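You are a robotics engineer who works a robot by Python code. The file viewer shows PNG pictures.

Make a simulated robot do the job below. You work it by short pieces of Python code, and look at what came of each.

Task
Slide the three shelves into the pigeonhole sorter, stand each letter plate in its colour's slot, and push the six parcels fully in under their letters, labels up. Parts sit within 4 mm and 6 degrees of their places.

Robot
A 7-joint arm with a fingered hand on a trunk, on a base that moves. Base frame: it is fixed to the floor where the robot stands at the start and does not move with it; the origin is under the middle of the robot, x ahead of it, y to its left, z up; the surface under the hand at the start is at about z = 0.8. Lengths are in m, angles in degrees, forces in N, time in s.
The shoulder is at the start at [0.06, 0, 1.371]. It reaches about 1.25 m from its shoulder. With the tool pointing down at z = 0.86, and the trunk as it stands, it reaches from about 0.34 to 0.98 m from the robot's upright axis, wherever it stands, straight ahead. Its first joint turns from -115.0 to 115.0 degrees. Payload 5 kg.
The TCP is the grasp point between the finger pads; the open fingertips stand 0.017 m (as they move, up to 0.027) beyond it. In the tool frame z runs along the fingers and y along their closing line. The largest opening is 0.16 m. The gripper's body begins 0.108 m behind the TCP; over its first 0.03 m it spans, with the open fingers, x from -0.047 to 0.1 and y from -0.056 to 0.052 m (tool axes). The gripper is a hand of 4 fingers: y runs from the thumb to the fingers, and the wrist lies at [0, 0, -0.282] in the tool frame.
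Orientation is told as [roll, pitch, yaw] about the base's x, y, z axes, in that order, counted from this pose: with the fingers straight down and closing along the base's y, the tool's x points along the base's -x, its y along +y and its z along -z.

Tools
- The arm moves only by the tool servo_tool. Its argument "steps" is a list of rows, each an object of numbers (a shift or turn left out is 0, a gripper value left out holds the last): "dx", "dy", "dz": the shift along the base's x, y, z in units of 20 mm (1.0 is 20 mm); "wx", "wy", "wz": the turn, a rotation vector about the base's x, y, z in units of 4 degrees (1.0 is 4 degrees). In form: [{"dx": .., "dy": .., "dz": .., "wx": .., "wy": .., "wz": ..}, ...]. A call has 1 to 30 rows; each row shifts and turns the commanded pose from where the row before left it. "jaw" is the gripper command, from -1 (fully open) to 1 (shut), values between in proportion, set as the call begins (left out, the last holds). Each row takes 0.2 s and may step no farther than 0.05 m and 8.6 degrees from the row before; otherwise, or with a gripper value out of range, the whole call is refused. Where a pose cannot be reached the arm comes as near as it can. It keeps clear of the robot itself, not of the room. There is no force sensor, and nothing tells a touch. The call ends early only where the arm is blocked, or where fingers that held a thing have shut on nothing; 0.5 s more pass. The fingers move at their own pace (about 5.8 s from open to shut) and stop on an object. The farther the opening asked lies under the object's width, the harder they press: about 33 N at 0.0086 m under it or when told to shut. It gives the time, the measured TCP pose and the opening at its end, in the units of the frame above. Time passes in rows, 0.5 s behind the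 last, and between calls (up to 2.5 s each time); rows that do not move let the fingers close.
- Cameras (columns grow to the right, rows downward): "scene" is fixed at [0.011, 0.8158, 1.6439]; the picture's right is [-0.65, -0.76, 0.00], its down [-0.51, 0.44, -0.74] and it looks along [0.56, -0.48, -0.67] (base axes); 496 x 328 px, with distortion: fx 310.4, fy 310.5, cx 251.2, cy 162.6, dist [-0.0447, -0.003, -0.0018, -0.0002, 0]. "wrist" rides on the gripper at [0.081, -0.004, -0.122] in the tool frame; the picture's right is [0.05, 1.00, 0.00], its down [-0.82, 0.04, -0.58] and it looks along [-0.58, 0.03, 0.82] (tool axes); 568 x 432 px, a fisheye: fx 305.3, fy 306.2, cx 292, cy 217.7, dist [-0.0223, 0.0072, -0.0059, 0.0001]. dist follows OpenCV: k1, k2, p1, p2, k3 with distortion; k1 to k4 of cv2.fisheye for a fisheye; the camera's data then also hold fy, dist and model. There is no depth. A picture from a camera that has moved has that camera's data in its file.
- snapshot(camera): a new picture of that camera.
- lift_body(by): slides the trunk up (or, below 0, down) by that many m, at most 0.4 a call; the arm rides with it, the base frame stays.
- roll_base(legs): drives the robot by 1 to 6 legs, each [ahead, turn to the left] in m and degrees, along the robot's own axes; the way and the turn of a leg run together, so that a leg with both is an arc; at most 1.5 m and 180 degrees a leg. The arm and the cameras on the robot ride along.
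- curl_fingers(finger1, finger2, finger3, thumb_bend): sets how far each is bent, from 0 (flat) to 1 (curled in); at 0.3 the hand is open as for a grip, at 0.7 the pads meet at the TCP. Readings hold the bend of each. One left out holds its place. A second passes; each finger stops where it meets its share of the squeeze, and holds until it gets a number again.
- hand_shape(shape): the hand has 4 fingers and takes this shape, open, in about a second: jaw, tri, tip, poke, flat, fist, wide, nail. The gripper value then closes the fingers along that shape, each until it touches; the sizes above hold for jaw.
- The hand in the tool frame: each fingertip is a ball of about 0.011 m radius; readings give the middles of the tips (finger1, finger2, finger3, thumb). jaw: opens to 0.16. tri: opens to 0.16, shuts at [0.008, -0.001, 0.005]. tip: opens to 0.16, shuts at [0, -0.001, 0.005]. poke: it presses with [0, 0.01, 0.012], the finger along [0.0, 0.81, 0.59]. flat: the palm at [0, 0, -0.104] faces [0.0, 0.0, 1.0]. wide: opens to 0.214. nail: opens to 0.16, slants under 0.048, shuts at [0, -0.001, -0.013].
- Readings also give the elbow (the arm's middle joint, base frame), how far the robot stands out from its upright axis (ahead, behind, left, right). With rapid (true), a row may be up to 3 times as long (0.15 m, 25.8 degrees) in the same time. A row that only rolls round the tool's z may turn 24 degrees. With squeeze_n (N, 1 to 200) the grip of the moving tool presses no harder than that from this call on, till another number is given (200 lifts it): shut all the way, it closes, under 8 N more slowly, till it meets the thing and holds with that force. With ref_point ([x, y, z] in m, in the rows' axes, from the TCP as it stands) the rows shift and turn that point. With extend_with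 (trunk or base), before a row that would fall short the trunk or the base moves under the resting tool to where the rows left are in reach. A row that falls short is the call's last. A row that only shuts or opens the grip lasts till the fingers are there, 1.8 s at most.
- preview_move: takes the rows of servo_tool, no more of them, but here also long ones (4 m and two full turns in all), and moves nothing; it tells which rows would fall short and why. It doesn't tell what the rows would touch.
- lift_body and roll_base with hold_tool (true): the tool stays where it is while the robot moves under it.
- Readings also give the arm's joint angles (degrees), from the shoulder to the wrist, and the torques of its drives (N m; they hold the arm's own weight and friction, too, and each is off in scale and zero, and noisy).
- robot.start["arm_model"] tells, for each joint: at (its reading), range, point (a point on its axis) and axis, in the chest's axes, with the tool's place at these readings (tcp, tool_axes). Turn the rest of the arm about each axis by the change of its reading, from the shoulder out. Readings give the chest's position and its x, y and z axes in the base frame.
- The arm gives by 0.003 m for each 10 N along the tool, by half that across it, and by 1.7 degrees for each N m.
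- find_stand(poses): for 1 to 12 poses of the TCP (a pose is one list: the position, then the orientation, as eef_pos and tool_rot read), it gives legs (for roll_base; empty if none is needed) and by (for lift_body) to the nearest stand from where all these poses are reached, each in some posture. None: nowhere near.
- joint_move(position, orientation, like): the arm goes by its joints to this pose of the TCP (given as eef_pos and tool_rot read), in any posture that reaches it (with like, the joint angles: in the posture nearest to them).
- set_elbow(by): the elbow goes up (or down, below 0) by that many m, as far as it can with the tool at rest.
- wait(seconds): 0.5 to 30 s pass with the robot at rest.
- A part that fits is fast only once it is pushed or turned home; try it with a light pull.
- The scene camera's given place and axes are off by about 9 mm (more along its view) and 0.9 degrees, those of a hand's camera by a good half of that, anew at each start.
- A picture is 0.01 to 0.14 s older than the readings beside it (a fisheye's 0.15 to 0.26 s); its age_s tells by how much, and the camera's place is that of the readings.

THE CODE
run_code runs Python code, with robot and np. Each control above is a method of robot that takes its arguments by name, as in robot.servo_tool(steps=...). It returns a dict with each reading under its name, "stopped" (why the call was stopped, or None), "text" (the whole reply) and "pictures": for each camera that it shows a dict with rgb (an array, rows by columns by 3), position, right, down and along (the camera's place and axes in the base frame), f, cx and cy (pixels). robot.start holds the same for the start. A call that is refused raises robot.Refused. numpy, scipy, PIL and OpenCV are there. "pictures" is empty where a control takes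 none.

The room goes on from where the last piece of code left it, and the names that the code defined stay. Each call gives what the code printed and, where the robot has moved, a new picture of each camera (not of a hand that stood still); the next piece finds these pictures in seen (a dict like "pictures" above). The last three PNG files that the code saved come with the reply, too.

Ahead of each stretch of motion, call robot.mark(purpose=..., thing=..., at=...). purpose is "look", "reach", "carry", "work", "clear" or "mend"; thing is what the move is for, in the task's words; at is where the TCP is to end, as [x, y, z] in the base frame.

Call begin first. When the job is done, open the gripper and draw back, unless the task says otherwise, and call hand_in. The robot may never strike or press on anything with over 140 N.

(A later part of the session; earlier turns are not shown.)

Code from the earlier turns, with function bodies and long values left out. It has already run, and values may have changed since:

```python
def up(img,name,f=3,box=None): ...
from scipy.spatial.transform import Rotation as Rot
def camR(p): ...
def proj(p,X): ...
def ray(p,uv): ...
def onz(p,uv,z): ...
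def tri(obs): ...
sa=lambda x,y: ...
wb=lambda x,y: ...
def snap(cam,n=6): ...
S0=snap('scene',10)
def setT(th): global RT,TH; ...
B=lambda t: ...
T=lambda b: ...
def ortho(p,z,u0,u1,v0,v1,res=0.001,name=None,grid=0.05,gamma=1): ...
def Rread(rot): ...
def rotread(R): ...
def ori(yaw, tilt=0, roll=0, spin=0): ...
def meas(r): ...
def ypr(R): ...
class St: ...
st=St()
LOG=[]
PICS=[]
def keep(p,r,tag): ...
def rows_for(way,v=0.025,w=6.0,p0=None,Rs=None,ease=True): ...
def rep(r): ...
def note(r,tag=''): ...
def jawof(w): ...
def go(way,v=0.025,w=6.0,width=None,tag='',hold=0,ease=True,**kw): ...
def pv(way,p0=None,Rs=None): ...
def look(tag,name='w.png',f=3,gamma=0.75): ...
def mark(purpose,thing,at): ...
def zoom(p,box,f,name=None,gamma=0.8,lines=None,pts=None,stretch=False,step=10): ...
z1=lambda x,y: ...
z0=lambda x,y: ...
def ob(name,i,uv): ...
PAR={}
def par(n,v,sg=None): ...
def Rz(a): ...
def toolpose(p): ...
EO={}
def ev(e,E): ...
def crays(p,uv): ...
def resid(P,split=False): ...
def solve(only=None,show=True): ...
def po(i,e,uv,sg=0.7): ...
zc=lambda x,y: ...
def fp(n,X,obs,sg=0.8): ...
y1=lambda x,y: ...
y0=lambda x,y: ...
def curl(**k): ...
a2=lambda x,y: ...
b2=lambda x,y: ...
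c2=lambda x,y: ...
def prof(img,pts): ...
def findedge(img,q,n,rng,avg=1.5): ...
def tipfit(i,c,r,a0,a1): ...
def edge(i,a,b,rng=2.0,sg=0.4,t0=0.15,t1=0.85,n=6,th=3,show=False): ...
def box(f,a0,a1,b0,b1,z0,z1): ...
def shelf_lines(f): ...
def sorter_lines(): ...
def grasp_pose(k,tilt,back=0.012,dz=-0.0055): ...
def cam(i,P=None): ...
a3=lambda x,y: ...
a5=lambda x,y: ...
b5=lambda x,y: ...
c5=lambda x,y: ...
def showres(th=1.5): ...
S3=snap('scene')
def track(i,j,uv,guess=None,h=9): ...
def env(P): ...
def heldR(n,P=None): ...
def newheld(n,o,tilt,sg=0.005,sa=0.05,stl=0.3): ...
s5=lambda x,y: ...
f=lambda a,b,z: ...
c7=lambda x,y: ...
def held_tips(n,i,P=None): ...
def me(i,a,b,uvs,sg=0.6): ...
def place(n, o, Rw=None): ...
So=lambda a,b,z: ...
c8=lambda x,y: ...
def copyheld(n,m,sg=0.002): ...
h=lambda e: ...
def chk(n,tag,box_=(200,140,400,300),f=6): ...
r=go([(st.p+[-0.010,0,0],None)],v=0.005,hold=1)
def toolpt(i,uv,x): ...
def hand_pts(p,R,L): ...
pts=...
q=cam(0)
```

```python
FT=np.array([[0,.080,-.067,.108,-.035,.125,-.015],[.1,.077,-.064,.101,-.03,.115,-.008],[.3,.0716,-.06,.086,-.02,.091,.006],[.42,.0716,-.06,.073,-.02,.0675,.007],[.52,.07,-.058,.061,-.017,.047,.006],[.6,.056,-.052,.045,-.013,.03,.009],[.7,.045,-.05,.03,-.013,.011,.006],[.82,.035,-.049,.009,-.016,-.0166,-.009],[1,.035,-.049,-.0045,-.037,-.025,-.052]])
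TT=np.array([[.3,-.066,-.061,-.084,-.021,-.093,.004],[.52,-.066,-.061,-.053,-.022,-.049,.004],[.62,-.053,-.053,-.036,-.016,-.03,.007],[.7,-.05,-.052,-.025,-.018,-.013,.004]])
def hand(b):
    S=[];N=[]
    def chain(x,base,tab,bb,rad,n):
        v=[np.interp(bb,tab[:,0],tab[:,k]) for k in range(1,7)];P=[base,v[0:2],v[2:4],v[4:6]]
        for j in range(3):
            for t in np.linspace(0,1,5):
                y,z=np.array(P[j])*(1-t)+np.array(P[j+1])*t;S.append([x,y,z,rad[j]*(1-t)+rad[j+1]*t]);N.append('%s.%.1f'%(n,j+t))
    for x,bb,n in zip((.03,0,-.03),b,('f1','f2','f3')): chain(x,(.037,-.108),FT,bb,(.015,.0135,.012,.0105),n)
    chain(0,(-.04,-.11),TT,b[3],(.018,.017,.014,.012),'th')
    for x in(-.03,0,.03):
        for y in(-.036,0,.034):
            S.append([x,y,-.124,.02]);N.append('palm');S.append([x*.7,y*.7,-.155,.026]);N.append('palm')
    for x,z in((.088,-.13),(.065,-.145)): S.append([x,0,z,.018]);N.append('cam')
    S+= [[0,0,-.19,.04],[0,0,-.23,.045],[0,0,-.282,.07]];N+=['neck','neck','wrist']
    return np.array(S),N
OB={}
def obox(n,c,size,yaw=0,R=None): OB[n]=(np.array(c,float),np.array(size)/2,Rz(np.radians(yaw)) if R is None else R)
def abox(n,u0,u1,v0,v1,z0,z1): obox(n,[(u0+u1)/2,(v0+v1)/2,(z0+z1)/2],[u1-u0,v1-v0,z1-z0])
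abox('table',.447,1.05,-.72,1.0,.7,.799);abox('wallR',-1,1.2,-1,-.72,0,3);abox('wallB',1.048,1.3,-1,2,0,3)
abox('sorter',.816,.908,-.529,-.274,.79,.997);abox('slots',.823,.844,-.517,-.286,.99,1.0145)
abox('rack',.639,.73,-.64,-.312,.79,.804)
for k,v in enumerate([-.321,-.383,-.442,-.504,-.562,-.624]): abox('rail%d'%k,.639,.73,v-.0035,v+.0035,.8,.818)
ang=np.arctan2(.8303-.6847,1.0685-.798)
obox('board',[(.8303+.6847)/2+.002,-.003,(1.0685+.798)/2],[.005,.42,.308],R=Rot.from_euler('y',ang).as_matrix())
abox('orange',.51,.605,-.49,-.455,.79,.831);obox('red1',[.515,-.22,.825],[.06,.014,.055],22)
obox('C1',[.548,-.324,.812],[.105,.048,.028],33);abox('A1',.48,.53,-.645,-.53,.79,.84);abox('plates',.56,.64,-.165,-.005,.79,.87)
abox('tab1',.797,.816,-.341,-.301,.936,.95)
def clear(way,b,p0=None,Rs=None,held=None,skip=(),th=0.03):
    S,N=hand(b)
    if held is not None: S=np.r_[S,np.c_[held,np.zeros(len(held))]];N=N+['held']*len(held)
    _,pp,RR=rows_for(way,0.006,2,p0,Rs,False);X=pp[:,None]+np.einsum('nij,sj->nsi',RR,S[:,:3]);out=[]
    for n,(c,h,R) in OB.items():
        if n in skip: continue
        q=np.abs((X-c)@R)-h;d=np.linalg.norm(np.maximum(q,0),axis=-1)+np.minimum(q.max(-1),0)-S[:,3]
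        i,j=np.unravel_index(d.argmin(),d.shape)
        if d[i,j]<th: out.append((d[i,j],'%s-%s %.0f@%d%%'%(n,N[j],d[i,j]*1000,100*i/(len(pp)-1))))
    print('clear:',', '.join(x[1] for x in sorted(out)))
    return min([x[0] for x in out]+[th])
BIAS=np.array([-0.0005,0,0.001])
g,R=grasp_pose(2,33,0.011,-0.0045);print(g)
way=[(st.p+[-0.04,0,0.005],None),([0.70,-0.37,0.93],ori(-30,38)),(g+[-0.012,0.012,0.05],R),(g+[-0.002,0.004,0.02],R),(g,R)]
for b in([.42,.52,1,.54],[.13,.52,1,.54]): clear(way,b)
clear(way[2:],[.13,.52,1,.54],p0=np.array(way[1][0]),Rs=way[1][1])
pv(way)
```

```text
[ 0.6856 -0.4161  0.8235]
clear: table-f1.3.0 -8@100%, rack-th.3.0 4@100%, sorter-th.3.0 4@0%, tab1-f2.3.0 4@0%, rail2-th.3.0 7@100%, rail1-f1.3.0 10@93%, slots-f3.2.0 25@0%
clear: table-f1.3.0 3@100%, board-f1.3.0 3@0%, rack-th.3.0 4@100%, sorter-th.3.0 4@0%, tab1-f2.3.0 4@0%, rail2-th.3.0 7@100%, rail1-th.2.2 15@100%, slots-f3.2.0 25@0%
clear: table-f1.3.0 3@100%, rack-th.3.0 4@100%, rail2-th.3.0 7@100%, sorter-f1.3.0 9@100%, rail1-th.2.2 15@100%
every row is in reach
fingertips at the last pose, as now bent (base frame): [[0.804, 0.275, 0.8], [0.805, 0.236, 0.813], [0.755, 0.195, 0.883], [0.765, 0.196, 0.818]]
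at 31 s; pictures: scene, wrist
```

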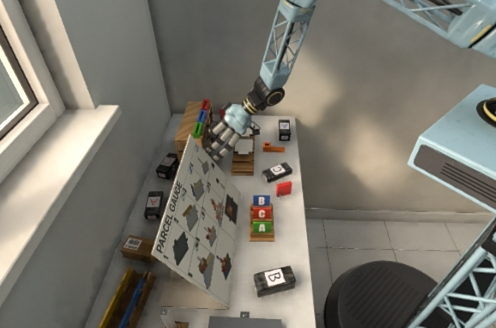

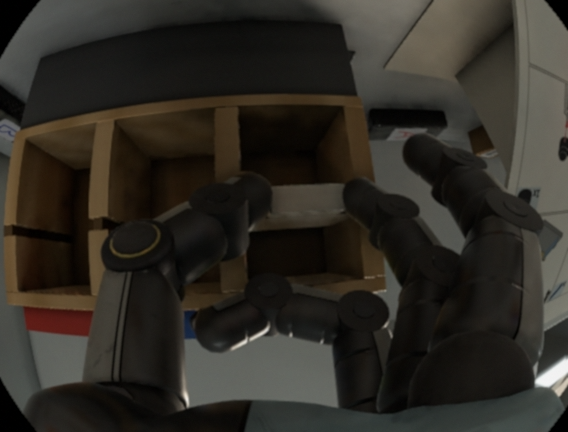

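```python
mark('clear','first shelf',[0.70,-0.37,0.94])
r=curl(finger2=0.51,thumb_bend=0.54)
r=go([(st.p+[-0.04,0,0.005],None),([0.70,-0.37,0.94],ori(-30,36))])
mark('reach','second shelf',g)
r=curl(finger1=0.12,finger2=0.53)
look('shelf 1 seen on the way',None);E=env(PAR)
zoom(cam(-1),(0,0,568,432),3,'a.png',0.6,lines=sorter_lines()+shelf_lines(lambda a,b,z:So(a-0.003,b+PAR['pit'],z+PAR['zg']+0.0023))+shelf_lines(lambda a,b,z:E['Sh'](2,a,b,z)),step=20)
S4=snap('scene');zoom(cam(S4),(185,115,235,165),16,'s.png',lines=shelf_lines(lambda a,b,z:So(a-0.003,b+PAR['pit'],z+PAR['zg']+0.0023)));
```

```text
t 32.2 stop None | p [ 0.7921 -0.3345  0.9478] ypr [ 6.5 47.9  7.1] | err mm [ 0.4  0.4 -0. ] deg [ 0.2 -0.   0.2] | w 0.1017 q [-19.6, 62.8, -6.2, 100.1, -58.8, -41.3, -56.5]
  tips [[0.0301, 0.0675, 0.0069], [0.0005, 0.0492, 0.0068], [-0.0292, -0.0248, -0.0524], [0.0002, -0.0452, 0.0035]] bend [0.42, 0.51, 1.0, 0.54]
t 34.5 stop None | p [ 0.7012 -0.3699  0.9397] ypr [-30.1  36.1   0.1] | err mm [ 1.2  0.1 -0.3] deg [ 0.  -0.1 -0.1] | w 0.101 q [-35.5, 58.1, -17.0, 112.6, -13.9, -25.9, -61.0]
t 35.8 stop None | p [ 0.7008 -0.3698  0.9399] ypr [-30.1  36.1   0. ] | err mm [ 0.8  0.2 -0.1] deg [-0.1 -0.1 -0.1] | w 0.1319 q [-35.7, 58.2, -17.1, 112.6, -13.7, -25.9, -61.0]
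  tips [[0.0295, 0.0991, 0.0006], [0.0001, 0.0449, 0.0058], [-0.0292, -0.0248, -0.0524], [0.0002, -0.0452, 0.0035]] bend [0.24, 0.53, 1.0, 0.54]
pic 13 shelf 1 seen on the way
at 36 s; pictures: scene, wrist, a.png, s.png
```

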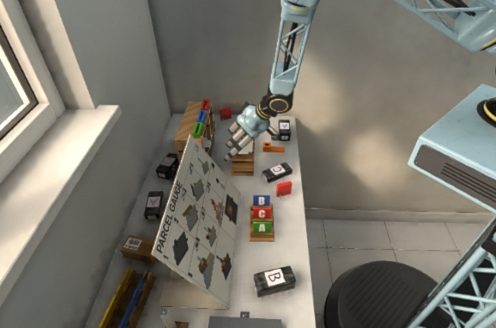

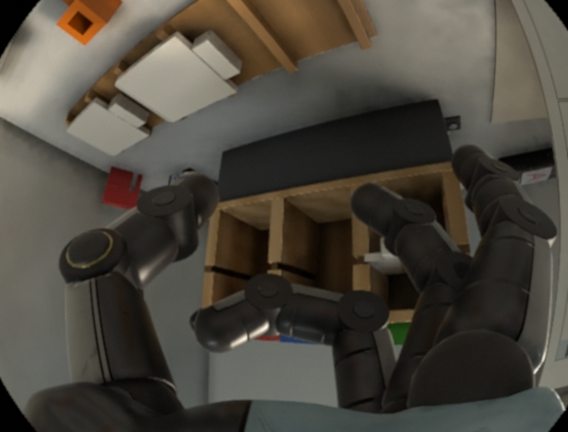

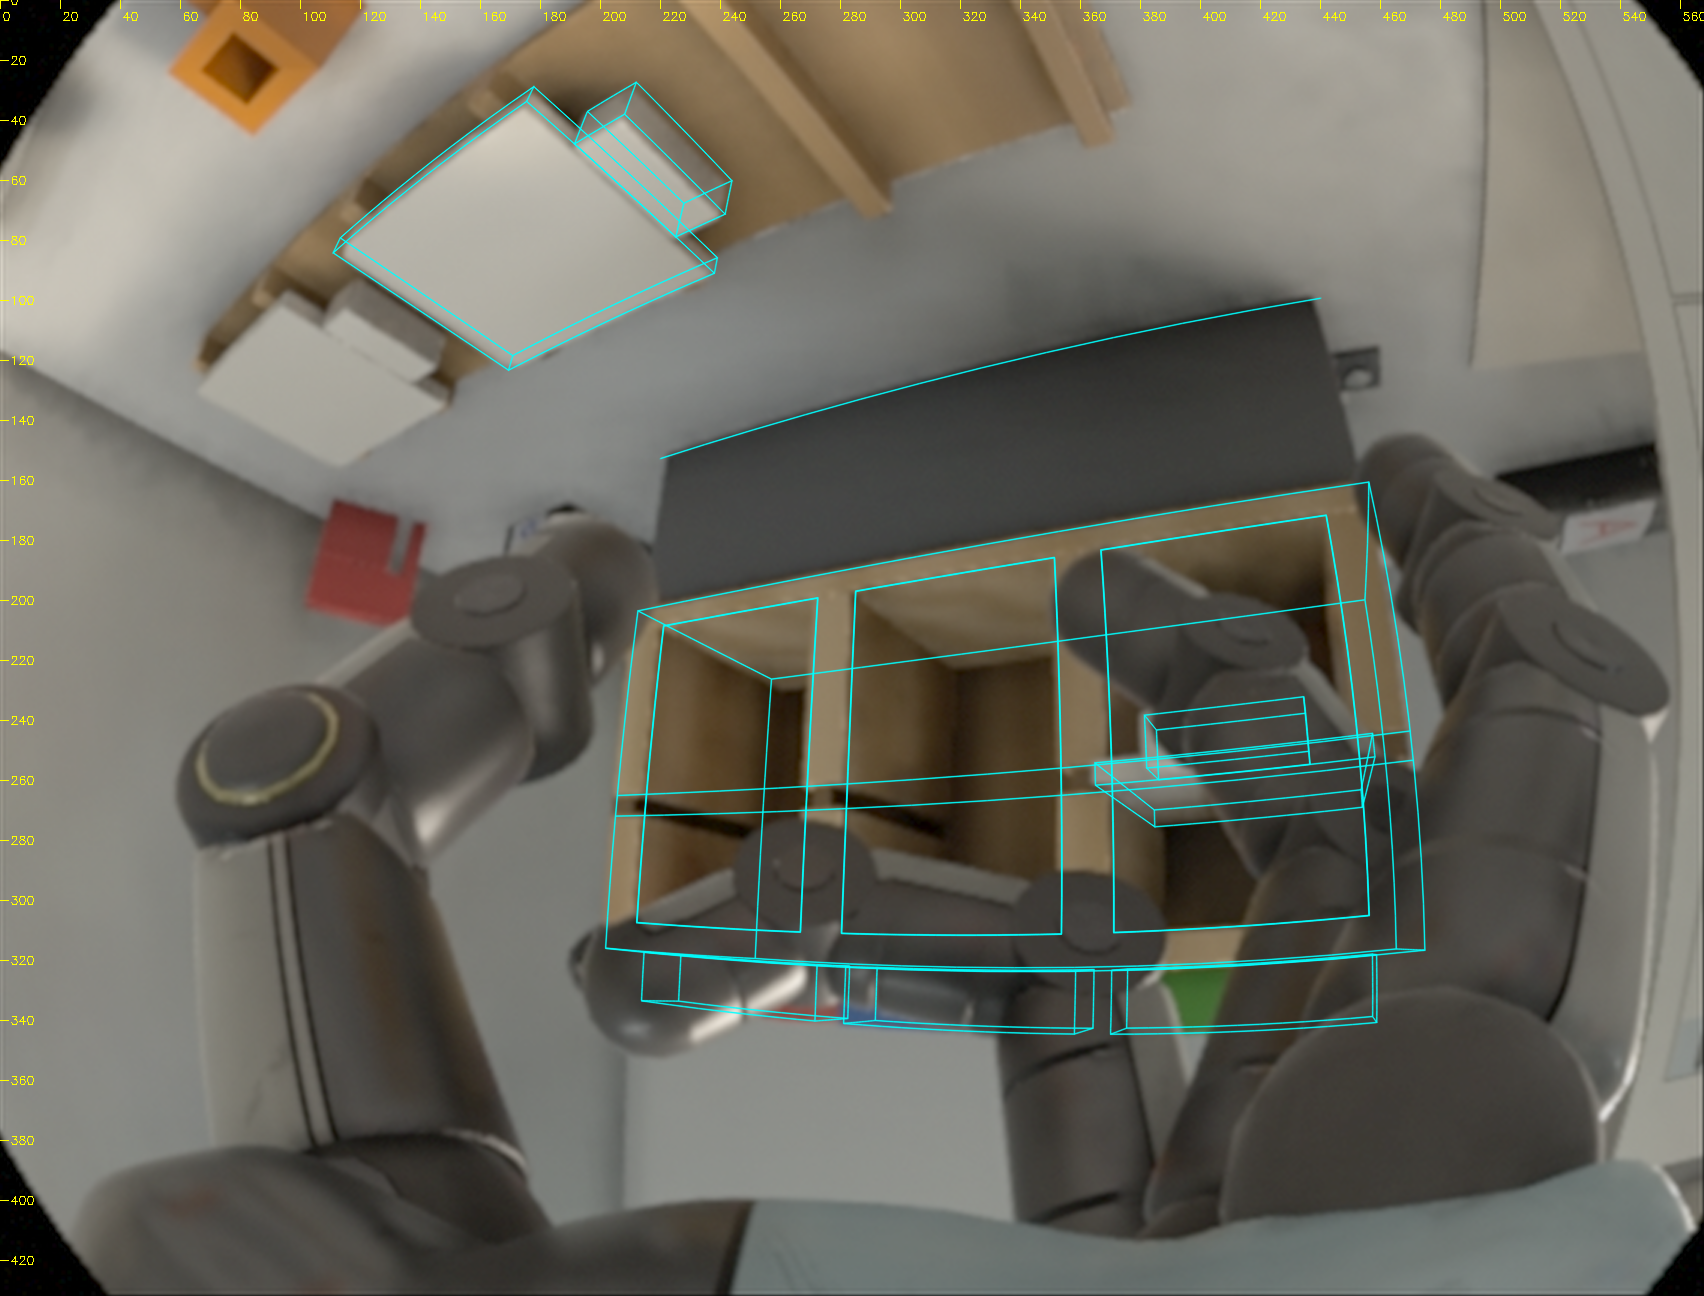

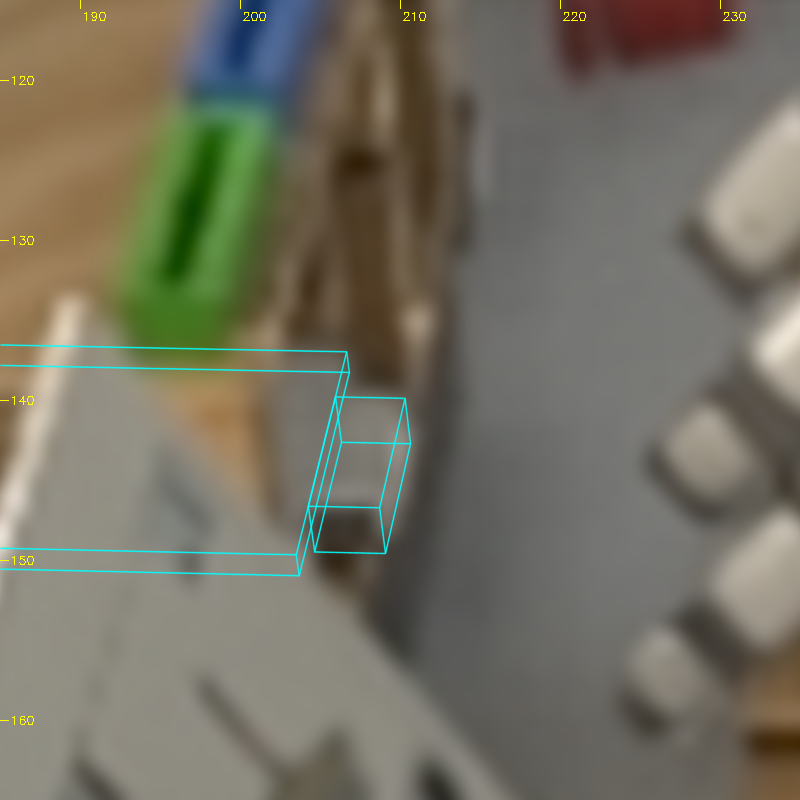

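```python
way=[(g+[-0.012,0.012,0.05],R),(g+[-0.002,0.004,0.02],R),(g+BIAS,R)]
clear(way,[.12,.53,1,.54])
r=go(way,v=0.016,hold=1,squeeze_n=28);print(r['fingertips'],r['bend'])
def chkpick(k,tag):
    look(tag,None);E=env(PAR);q=cam(-1)
    zoom(q,(150,130,420,320),5,'a.png',0.7,lines=shelf_lines(lambda a,b,z:E['Sh'](k,a,b,z)),pts=[q['tp']+q['tR']@t for t in q['tips']])
    print([q['tp']+q['tR']@t-E['Sh'](k,0,0,0) for t in q['tips']])
chkpick(2,'at shelf 2')
```

```text
clear: table-f1.3.0 4@100%, rack-th.3.0 5@100%, rail2-th.3.0 7@100%, sorter-f1.3.0 8@100%, rail1-th.2.2 16@100%
t 39.3 stop None | p [ 0.6857 -0.4166  0.824 ] ypr [-88.9  33.4  -0.2] | err mm [ 0.6 -0.6 -0.5] deg [-0.4  0.2 -0. ] | w 0.1466 q [-56.8, 83.1, -41.0, 89.1, 32.3, 13.9, -29.1]
[[0.03, 0.1131, -0.005], [0.0001, 0.0449, 0.0058], [-0.0292, -0.0248, -0.0524], [0.0002, -0.0452, 0.0035]] [0.11, 0.53, 1.0, 0.54]
pic 14 at shelf 2
[array([ 0.1132,  0.0438, -0.0125]), array([ 0.0456,  0.0115, -0.0049]), array([-0.024 ,  0.0177,  0.0601]), array([-0.0445,  0.0111, -0.0027])]
at 39 s; pictures: scene, wrist, a.png
```

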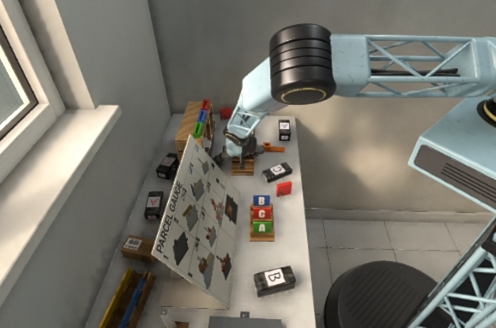

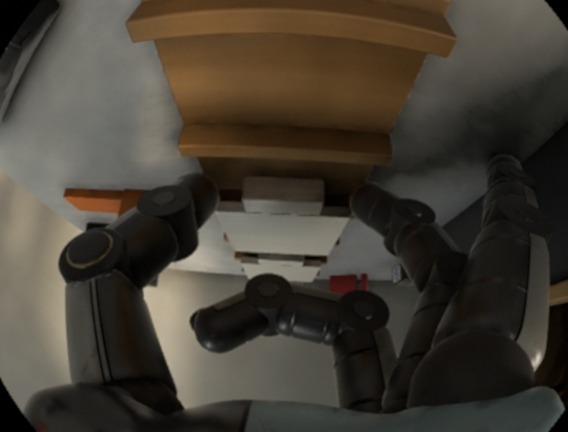

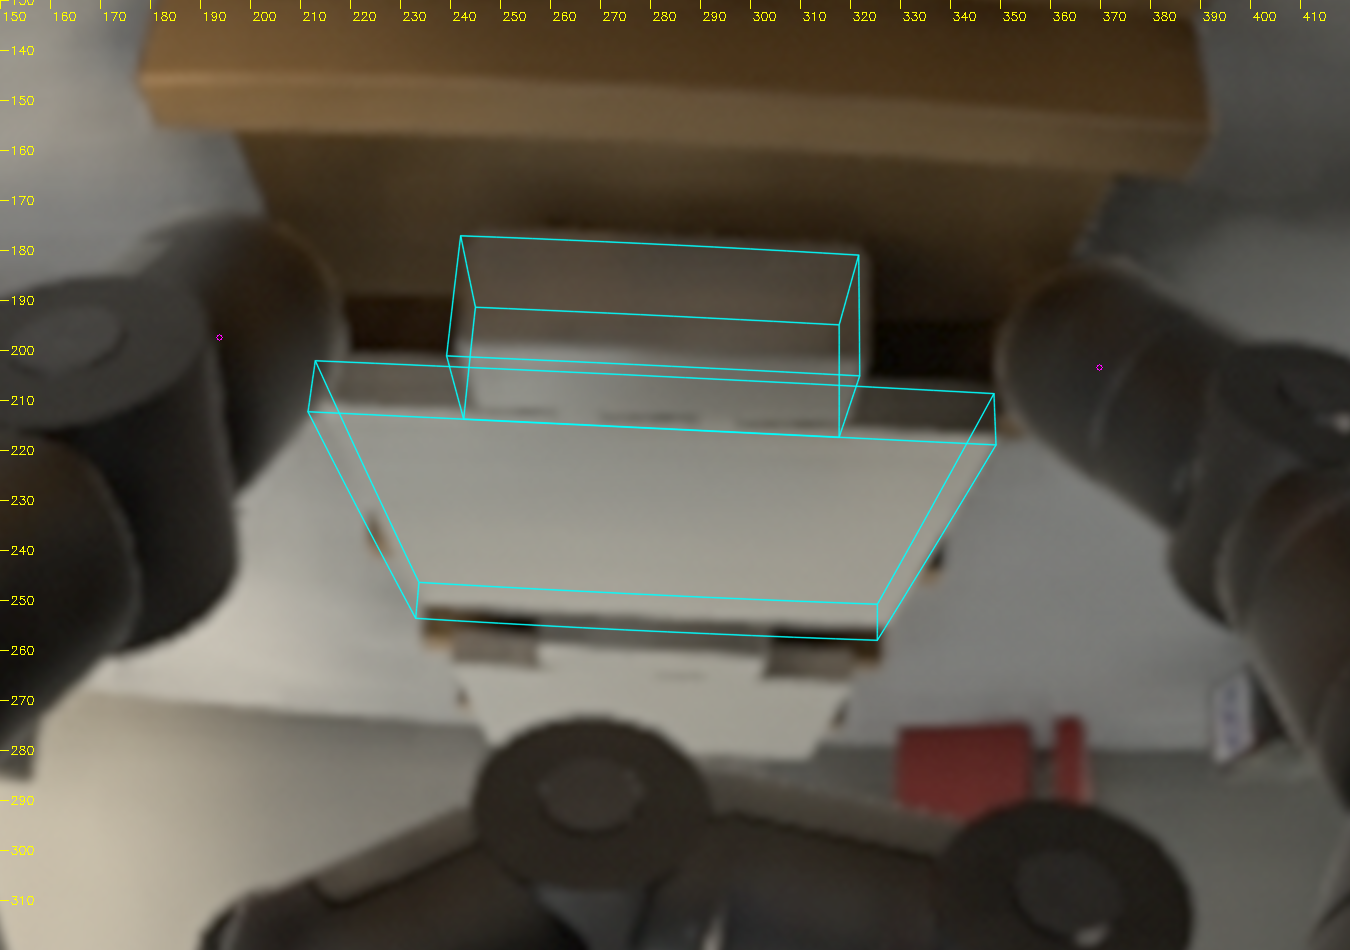

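```python
r=curl(finger2=0.74,thumb_bend=0.68)
r=robot.wait(seconds=1.0);note(r);print(r['fingertips'],r['bend'])
chkpick(2,'gripped shelf 2')
```

```text
t 40.3 stop None | p [ 0.6835 -0.4168  0.8247] ypr [-88.9  33.3  -0.5] | err mm [-1.6 -0.7  0.2] deg [-0.3  0.5 -0. ] | w 0.1373 q [-57.0, 83.3, -41.3, 88.9, 32.2, 14.7, -28.9]
  tips [[0.03, 0.1131, -0.005], [0.0001, 0.0454, 0.0081], [-0.0292, -0.0248, -0.0524], [0.0001, -0.0364, 0.0083]] bend [0.11, 0.52, 1.0, 0.63]
t 41.3 stop None | p [ 0.6836 -0.4167  0.8246] ypr [-89.   33.3  -0.6] | err mm [-1.5 -0.6  0.1] deg [-0.3  0.6 -0.1] | w 0.1373 q [-57.0, 83.3, -41.4, 88.9, 32.2, 14.7, -28.9]
[[0.03, 0.1131, -0.005], [0.0001, 0.0454, 0.0081], [-0.0292, -0.0248, -0.0524], [0.0001, -0.0364, 0.0083]] [0.11, 0.52, 1.0, 0.63]
pic 15 gripped shelf 2
[array([ 0.1113,  0.0431, -0.0122]), array([ 0.0442,  0.0097, -0.0059]), array([-0.0254,  0.0172,  0.0615]), array([-0.0375,  0.0082, -0.0052])]
at 41 s; pictures: scene, wrist, a.png
```

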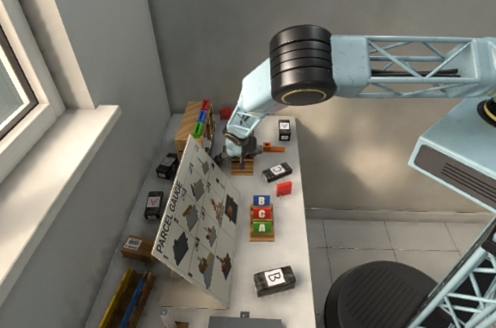

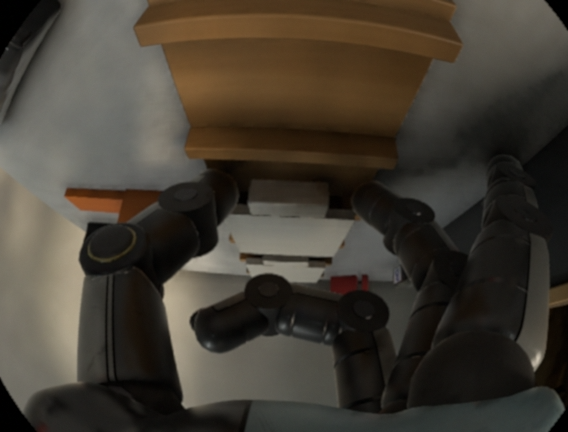

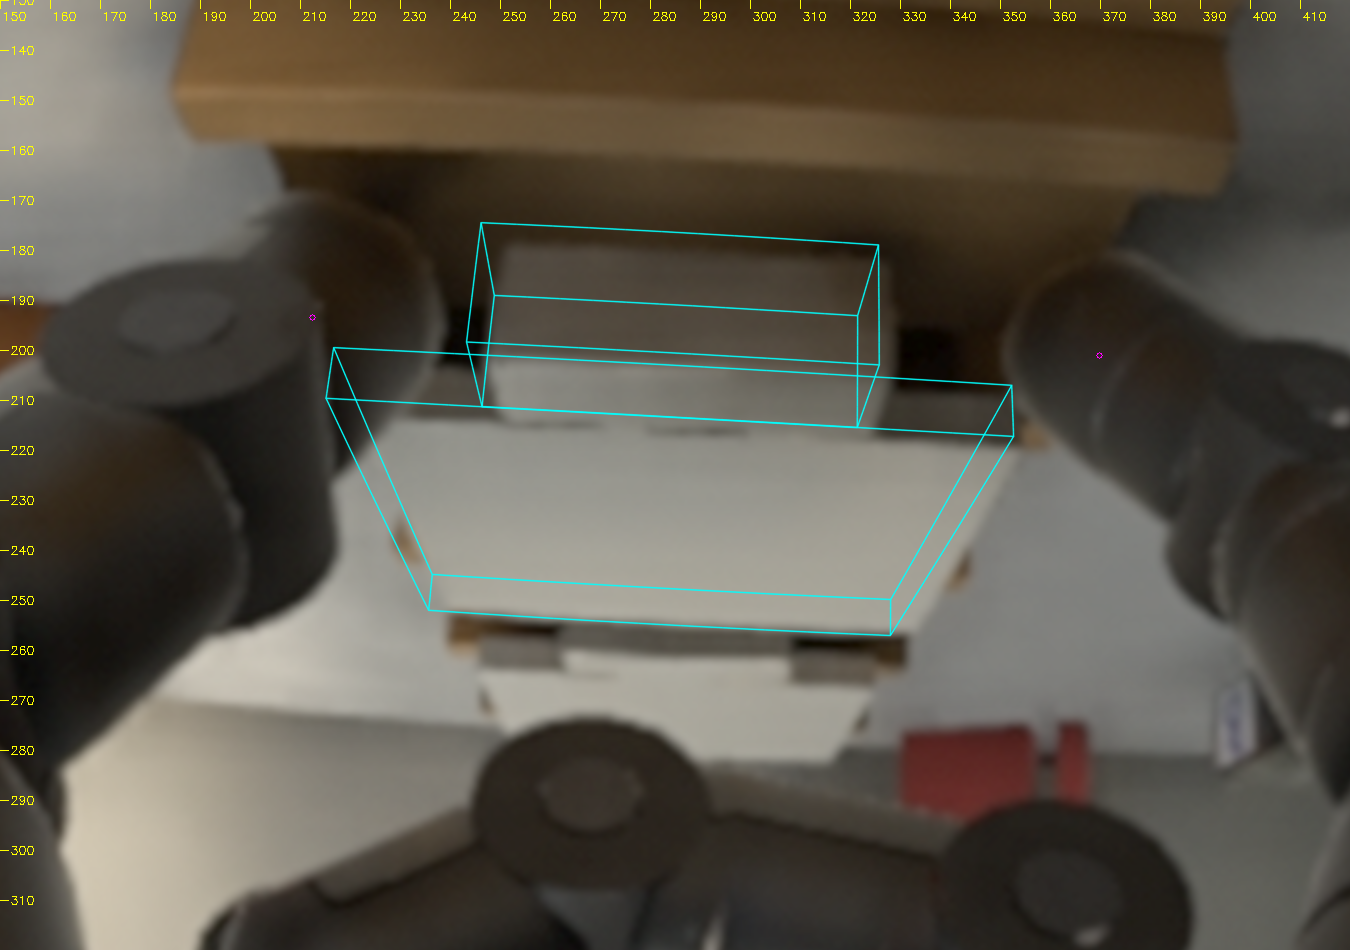

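```python
mark('mend','second shelf',st.p+[0.0015,0.003,0.0005])
r=go([(st.p+[0.0015,0.003,0.0005],None)]);print(r['fingertips'],r['bend'])
r=curl(finger2=0.74,thumb_bend=0.68)
r=robot.wait(seconds=0.6);note(r);print(r['fingertips'],r['bend'])
chkpick(2,'gripped shelf 2')
```

```text
t 41.9 stop None | p [ 0.6866 -0.4138  0.8249] ypr [-88.9  33.3  -0.4] | err mm [ 0.  -0.8 -0.1] deg [-0.3  0.4  0. ] | w 0.1373 q [-57.2, 83.2, -41.3, 88.9, 32.2, 14.7, -28.8]
[[0.03, 0.1131, -0.005], [0.0001, 0.0454, 0.0081], [-0.0292, -0.0248, -0.0524], [0.0001, -0.0364, 0.0083]] [0.11, 0.52, 1.0, 0.63]
t 42.7 stop None | p [ 0.6868 -0.4135  0.8248] ypr [-88.8  33.3   0.1] | err mm [ 0.3 -0.4 -0.2] deg [-0.3 -0.1  0. ] | w 0.1298 q [-57.1, 83.0, -41.0, 89.2, 32.3, 14.0, -28.9]
  tips [[0.03, 0.1131, -0.005], [0.0004, 0.0547, 0.0085], [-0.0292, -0.0248, -0.0524], [-0.0005, -0.0286, 0.0069]] bend [0.11, 0.48, 1.0, 0.65]
t 43.3 stop None | p [ 0.6868 -0.4135  0.8248] ypr [-88.8  33.3   0.1] | err mm [ 0.3 -0.4 -0.2] deg [-0.3 -0.1  0. ] | w 0.1298 q [-57.1, 83.0, -41.0, 89.2, 32.3, 14.0, -28.9]
[[0.03, 0.1131, -0.005], [0.0004, 0.0547, 0.0085], [-0.0292, -0.0248, -0.0524], [-0.0005, -0.0286, 0.0069]] [0.11, 0.48, 1.0, 0.65]
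pic 16 gripped shelf 2
[array([ 0.1146,  0.0463, -0.0106]), array([ 0.0568,  0.0129, -0.0057]), array([-0.0229,  0.0199,  0.0614]), array([-0.0264,  0.0113, -0.004 ])]
at 43 s; pictures: scene, wrist, a.png
```

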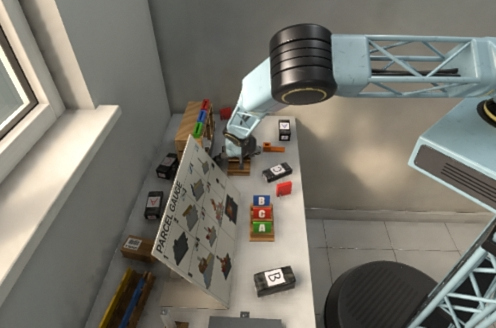

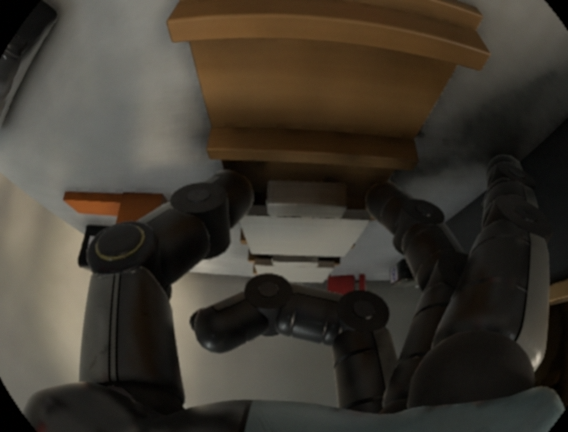

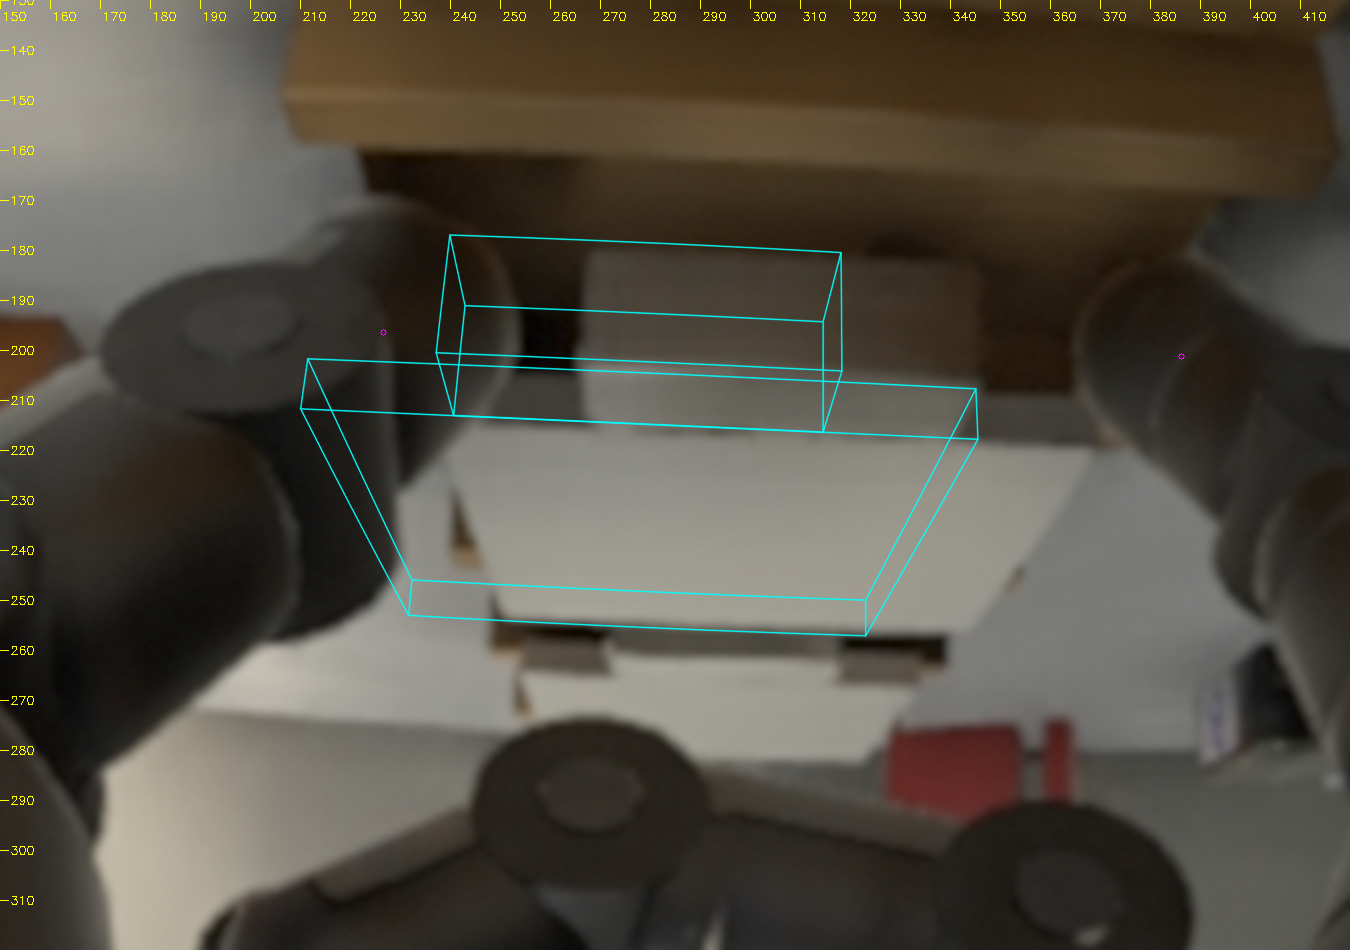

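```python
zoom(PICS[14],(110,0,470,230),4,'a.png',0.6)
zoom(PICS[13],(130,0,390,110),6,'b.png',0.7)
zoom(PICS[7],(80,30,330,200),6,'c.png',0.6);print([l[1]['joint torques'] for l in LOG[-6:]])
```

```text
[[0.38, -52.73, -14.07, -4.22, -0.28, -0.88, 0.19], [-1.34, -51.92, -12.88, -4.34, -0.17, -1.13, 0.38], [0.56, -53.47, -12.59, -5.29, -0.01, -1.17, 0.37], [-0.42, -53.91, -12.75, -3.88, -0.15, -1.18, 0.43], [0.14, -53.9, -13.57, -3.15, -0.36, -0.52, 0.27], [0.71, -53.86, -14.19, -2.41, -0.42, -0.75, 0.17]]
at 43 s; pictures: a.png, b.png, c.png
```

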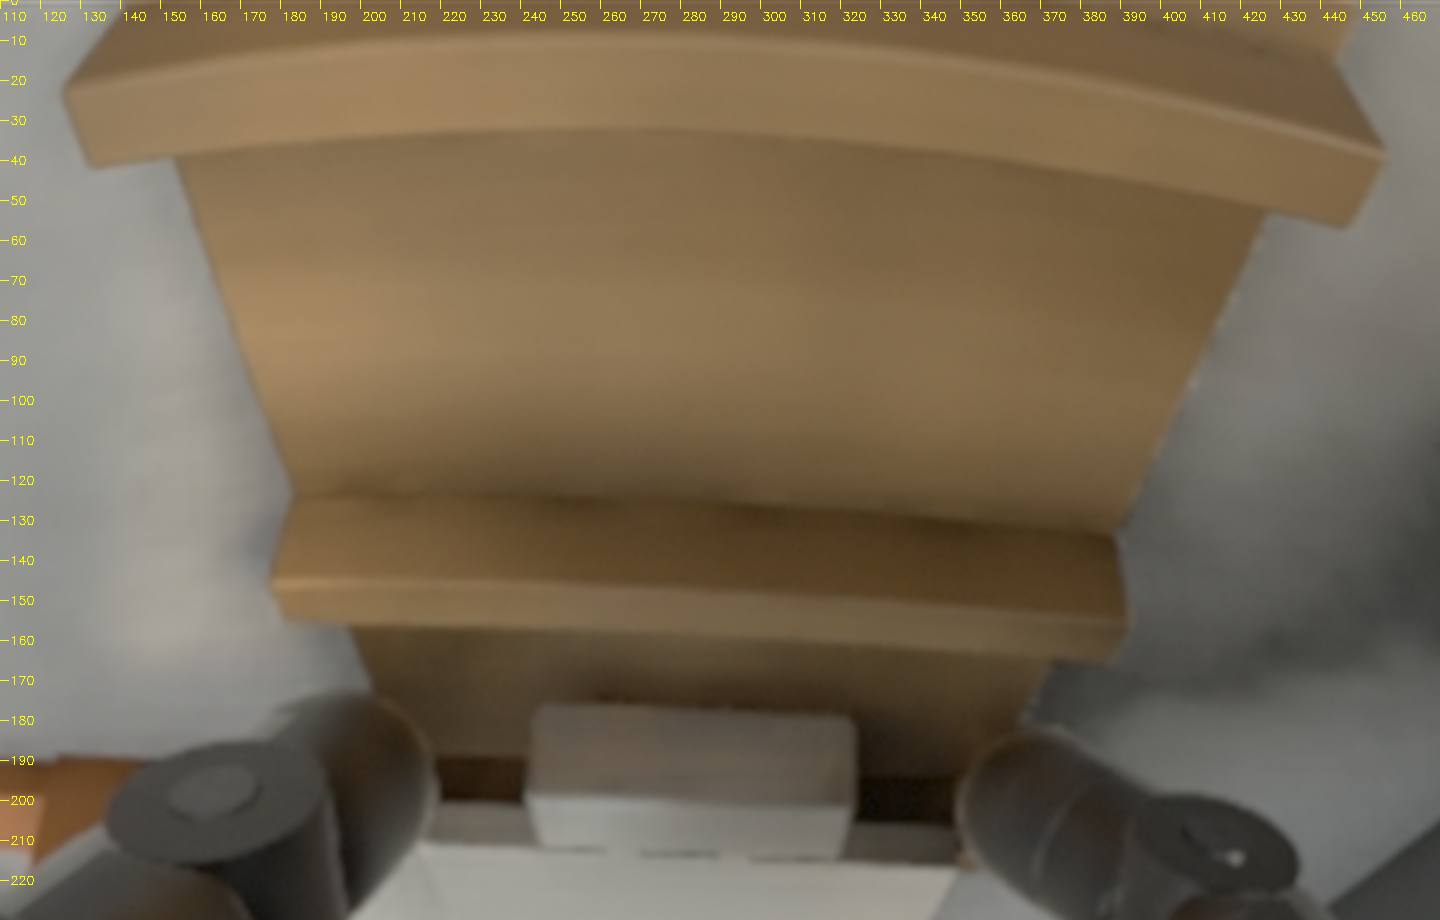

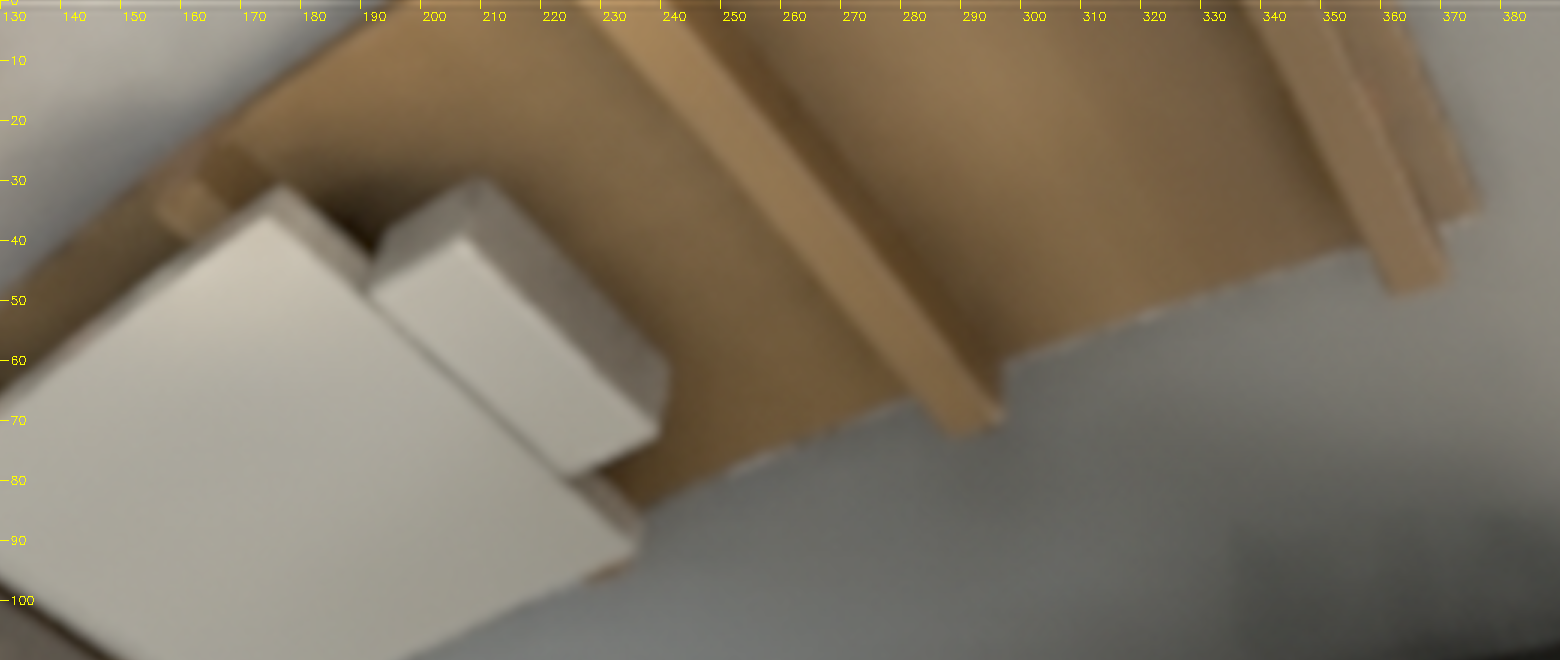

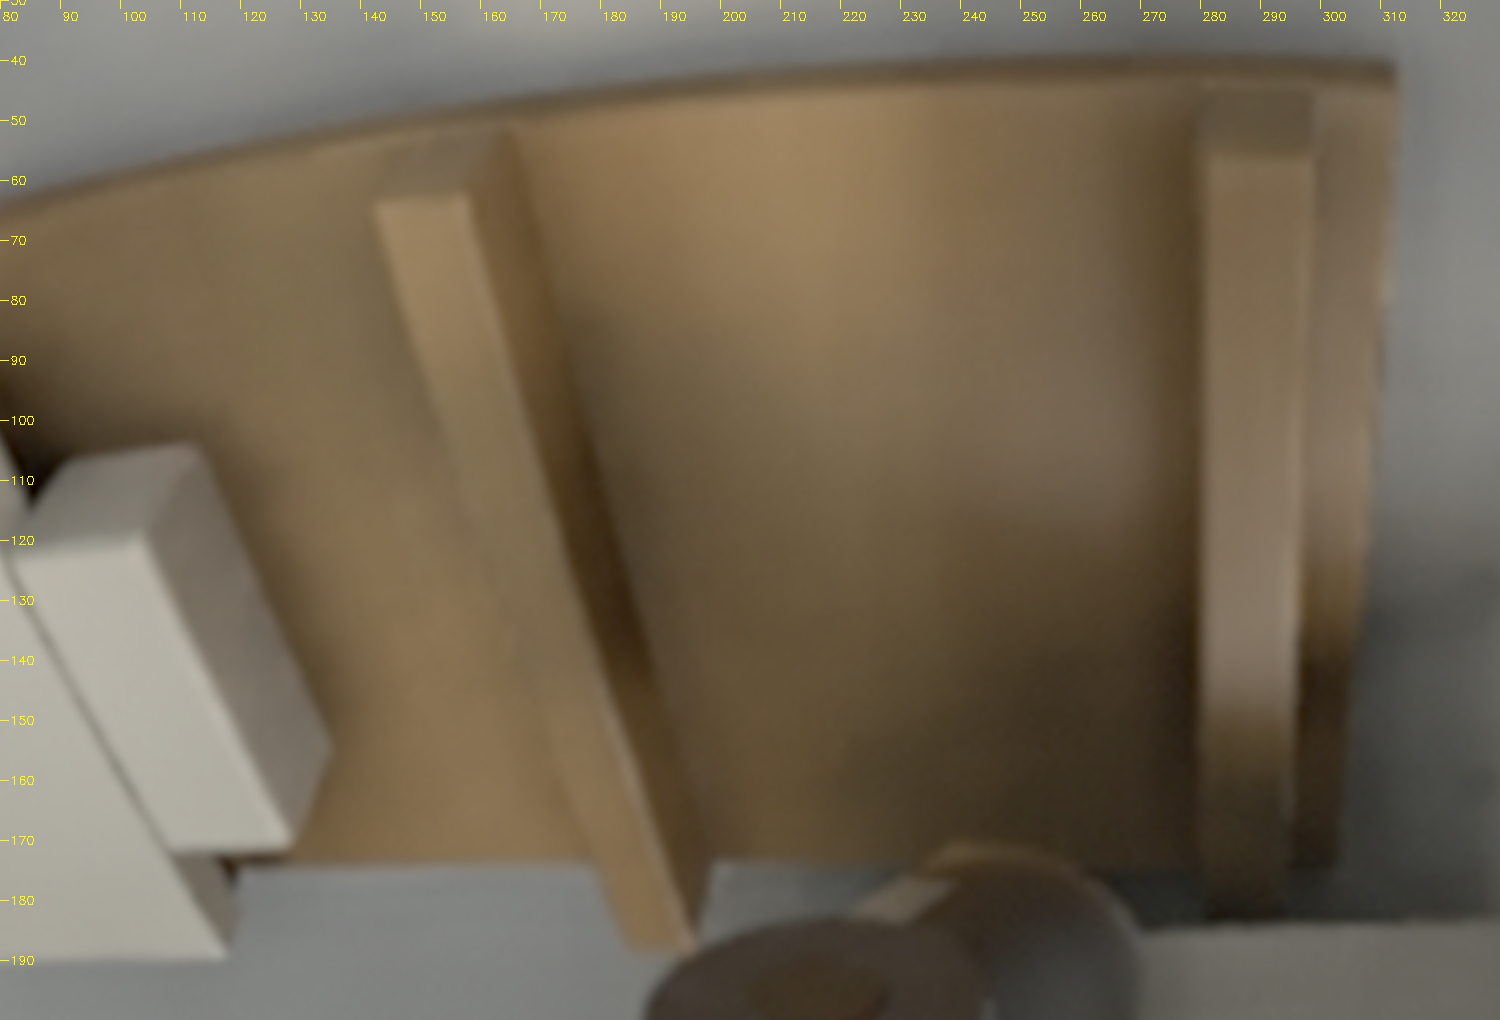

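```python
A=lambda x,y:np.array([110+x/4,y/4]);Bq=lambda x,y:np.array([130+x/6,y/6]);C=lambda x,y:np.array([80+x/6,30+y/6])
def tr(*obs):
    X,e=tri([(cam(i),np.array(uv,float)) for i,uv in obs]);print(T(X),np.abs(e).max());return T(X)
tr((14,A(1117,533)),(13,Bq(1003,357)),(7,C(714,860)))
tr((14,A(1131,622)),(13,Bq(1004,418)),(7,C(697,952)))
tr((14,A(1108,662)),(13,Bq(955,441)),(7,C(626,950)))
tr((14,A(296,493)),(7,C(510,126)));tr((14,A(270,583)),(7,C(468,196)))
tr((14,A(1387,150)),(13,Bq(1449,278)));tr((14,A(63,92)),(7,C(1314,157)))
tr((14,A(524,792)),(13,Bq(464,233)),(7,C(143,535)));tr((14,A(859,804)),(13,Bq(662,432)),(7,C(293,852)))
for z in(.804,.806,.808): print(z,T(onz(cam(14),A(480,757),z)),T(onz(cam(14),A(900,777),z)))
for i in(14,15,16):
    q=cam(i);print(i,[q['tp']+q['tR']@t for t in q['tips'][[1,3]]])
```

```text
[ 0.7291 -0.3792  0.8039] 1.4
[ 0.729  -0.3785  0.8164] 2.3
[ 0.7294 -0.3864  0.8165] 2.2
[ 0.6413 -0.3812  0.804 ] 1.5
[ 0.6413 -0.3804  0.8162] 1.1
[ 0.7291 -0.3192  0.8131] 0.8
[ 0.6401 -0.3198  0.8164] 0.4
[ 0.6657 -0.4159  0.8223] 1.9
[ 0.7068 -0.4162  0.8216] 2.6
0.804 [ 0.6544 -0.442   0.804 ] [ 0.7167 -0.4406  0.804 ]
0.806 [ 0.6551 -0.4379  0.806 ] [ 0.7159 -0.4366  0.806 ]
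0.808 [ 0.6559 -0.4339  0.808 ] [ 0.715  -0.4326  0.808 ]
14 [array([ 0.7305, -0.4183,  0.819 ]), array([ 0.6404, -0.4187,  0.8211])]
15 [array([ 0.7291, -0.4201,  0.8179]), array([ 0.6473, -0.4216,  0.8186])]
16 [array([ 0.7417, -0.4169,  0.8181]), array([ 0.6584, -0.4185,  0.8199])]
at 43 s; pictures: none, as the robot has not moved
```

```python
for e,obs in [('Sh(2,-tl,-tw,0)',[(14,A(524,792)),(13,Bq(464,233)),(7,C(143,535))]),('Sh(2,-tl,tw,0)',[(14,A(859,804)),(13,Bq(662,432)),(7,C(293,852))]),('Sh(2,-tl,-tw,-th)',[(14,A(533,702)),(13,Bq(484,174)),(7,C(196,440))]),('Sh(2,-tl,tw,-th)',[(14,A(856,715)),(13,Bq(672,364)),(7,C(333,745))]),('Sh(2,0,sw,0)',[(13,Bq(638,550)),(7,C(230,958))]),('Sh(2,0,-sw,0)',[(13,Bq(266,212))])]:
    for i,uv in obs: po(i,e,uv)
fp('ra',[.729,-.379,.804],[(14,A(1117,533)),(13,Bq(1003,357)),(7,C(714,860))])
fp('rb',[.729,-.379,.816],[(14,A(1131,622)),(13,Bq(1004,418)),(7,C(697,952))])
solve(show=False)
for a,b,t0,t1 in [('So(0,-W,z1)','So(0,W,z1)',.1,.9),('So(0,-0.03,z2)','So(0,0.03,z2)',.05,.95),('So(0,pit/2-wt/2,z2)','So(0,pit/2-wt/2,z3)',.3,.8),('So(0,-W+wt,z2)','So(0,-W+wt,z3)',.1,.8),('So(0,-pit/2+wt/2,z2)','So(0,-pit/2+wt/2,zg)',.1,.9),('So(0,-pit/2-wt/2,z2)','So(0,-pit/2-wt/2,zg)',.1,.9),('So(0,W-wt,z2)','So(0,W-wt,zg)',.1,.8)]: edge(13,a,b,t0=t0,t1=t1,rng=3,th=2)
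solve()
E=env(PAR)
for i in(14,15,16):
    q=cam(i);print(i,[q['tp']+q['tR']@t-E['Sh'](2,0,0,0) for t in q['tips'][[1,3]]])
```

```text
rms 0.66 hx -0.0018±0.5; hrx 0.0043±1.3; cx 0.0030±6.8; crx 0.0073±5.6; hy 0.0044±0.4; hry 0.0028±1.7; cy 0.0001±6.6; cry -0.0039±5.8; hz -0.0021±0.6; hrz -0.0034±1.2; cz -0.0013±6.8; crz 0.0076±6.9; su 0.8164±0.5; sv -0.4012±0.5; sy 0.0010±2.4; z0 0.8061±1.0; z1 0.8722±0.7; z2 0.8804±0.7; zg 0.9464±0.7; z3 0.9872±0.6; z4 0.9973±0.7; pit 0.0802±0.2; wt 0.0141±0.1; D 0.0917±1.1; sl_u0 0.0070±0.5; sl_u1 0.0272±0.8; sl_w 0.0351±0.2; z5 1.0146±0.7; zs 0.8238±0.8; sw 0.0369±0.1; sl 0.0858±0.4; tw 0.0199±0.1; tl 0.0161±0.2; th 0.0131±0.2; gh 0.0075±0.3; sth 0.0060±0.3; s1u 0.6826±0.4; s1v -0.3092±0.4; s1y 0.0212±2.9; s2u 0.6855±0.4; s2v -0.4299±0.5; s2y 0.0188±3.9; s3u 0.6882±0.6; s3v -0.5492±0.8; s3y 0.0178±6.0; oh_u 0.5903±0.9; oh_v -0.4741±2.2; oh_z 0.8291±1.9; rc_u 0.6396±0.5; rc_v -0.3129±0.5; rc_z 0.8029±1.3; bb_u 0.6851±1.3; bb_v -0.2127±1.0; bb_z 0.7983±2.6; bt_u 0.8307±4.5; bt_v -0.2133±2.5; bt_z 1.0686±5.0; cl_u 0.5484±1.1; cl_v -0.3239±1.3; cl_z 0.8259±2.1; lag 0.0752±42.1; H1x -0.0131±0.9; H1y 0.0013±0.6; H1z 0.0193±1.7; H1t 1.0532±27.0; H1w -0.0127±29.9; H1r 0.0044±12.5; H2x -0.0146±0.9; H2y 0.0115±0.5; H2z 0.0117±1.3; H2t 0.7305±5.2; H2w -0.1134±17.3; H2r -0.1184±6.6; H3x -0.0134±1.0; H3y 0.0115±0.5; H3z 0.0116±1.4; H3t 0.8220±4.1; H3w -0.1108±21.4; H3r -0.1211±5.1; Di 0.0836±0.8; ra_u 0.7276±0.7; ra_v -0.3773±0.8; ra_z 0.8063±1.1; rb_u 0.7273±0.7; rb_v -0.3766±0.8; rb_z 0.8185±1.0
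14 [array([ 0.0445,  0.0111, -0.0039]), array([-0.0456,  0.0107, -0.0018])]
15 [array([ 0.0435,  0.0099, -0.0059]), array([-0.0382,  0.0083, -0.0052])]
16 [array([ 0.0561,  0.013 , -0.0057]), array([-0.0271,  0.0114, -0.0039])]
at 43 s; pictures: none, as the robot has not moved
```

```python
p0=st.p.copy()
mark('mend','second shelf',p0)
r=go([(p0+[-0.012,0,0],None)],v=0.006)
r=curl(finger2=0.43,thumb_bend=0.57)
r=go([(p0+[-0.012,0,0.007],None),(p0+[0,0,0.008],None)],v=0.008)
r=curl(finger2=0.565,thumb_bend=0.575)
look('over tab 2',None);E=env(PAR);q=cam(-1)
zoom(q,(150,110,420,300),5,'a.png',0.7,lines=shelf_lines(lambda a,b,z:E['Sh'](2,a,b,z)),pts=[q['tp']+q['tR']@t for t in q['tips']]);
```

```text
t 44.4 stop None | p [ 0.6765 -0.4138  0.8255] ypr [-88.6  33.4   0.1] | err mm [ 1.9 -0.7  0.5] deg [-0.4 -0.1  0.2] | w 0.1297 q [-57.0, 82.3, -40.2, 91.0, 32.2, 12.2, -29.5]
t 45.7 stop None | p [ 0.6752 -0.4128  0.8234] ypr [-88.8  33.3  -0.1] | err mm [ 0.6  0.3 -1.6] deg [-0.3  0.1  0.1] | w 0.1433 q [-57.0, 82.5, -40.2, 90.9, 32.2, 12.4, -29.3]
  tips [[0.03, 0.1131, -0.005], [-0.0005, 0.0637, 0.0069], [-0.0292, -0.0248, -0.0524], [0.0, -0.0422, 0.004]] bend [0.11, 0.43, 1.0, 0.56]
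t 47.0 stop None | p [ 0.6875 -0.4138  0.8301] ypr [-88.8  33.3  -0.1] | err mm [ 0.9 -0.7 -2.9] deg [-0.3  0.1  0.1] | w 0.1423 q [-57.2, 82.4, -41.1, 89.6, 31.8, 14.2, -28.8]
t 47.8 stop None | p [ 0.6876 -0.4137  0.8301] ypr [-88.8  33.3  -0.1] | err mm [ 1.  -0.6 -2.9] deg [-0.3  0.1  0.1] | w 0.141 q [-57.2, 82.4, -41.1, 89.6, 31.8, 14.2, -28.8]
  tips [[0.03, 0.1131, -0.005], [0.0, 0.0389, 0.0059], [-0.0292, -0.0248, -0.0524], [-0.0001, -0.0389, 0.0035]] bend [0.11, 0.56, 1.0, 0.57]
pic 17 over tab 2
at 48 s; pictures: scene, wrist, a.png
```

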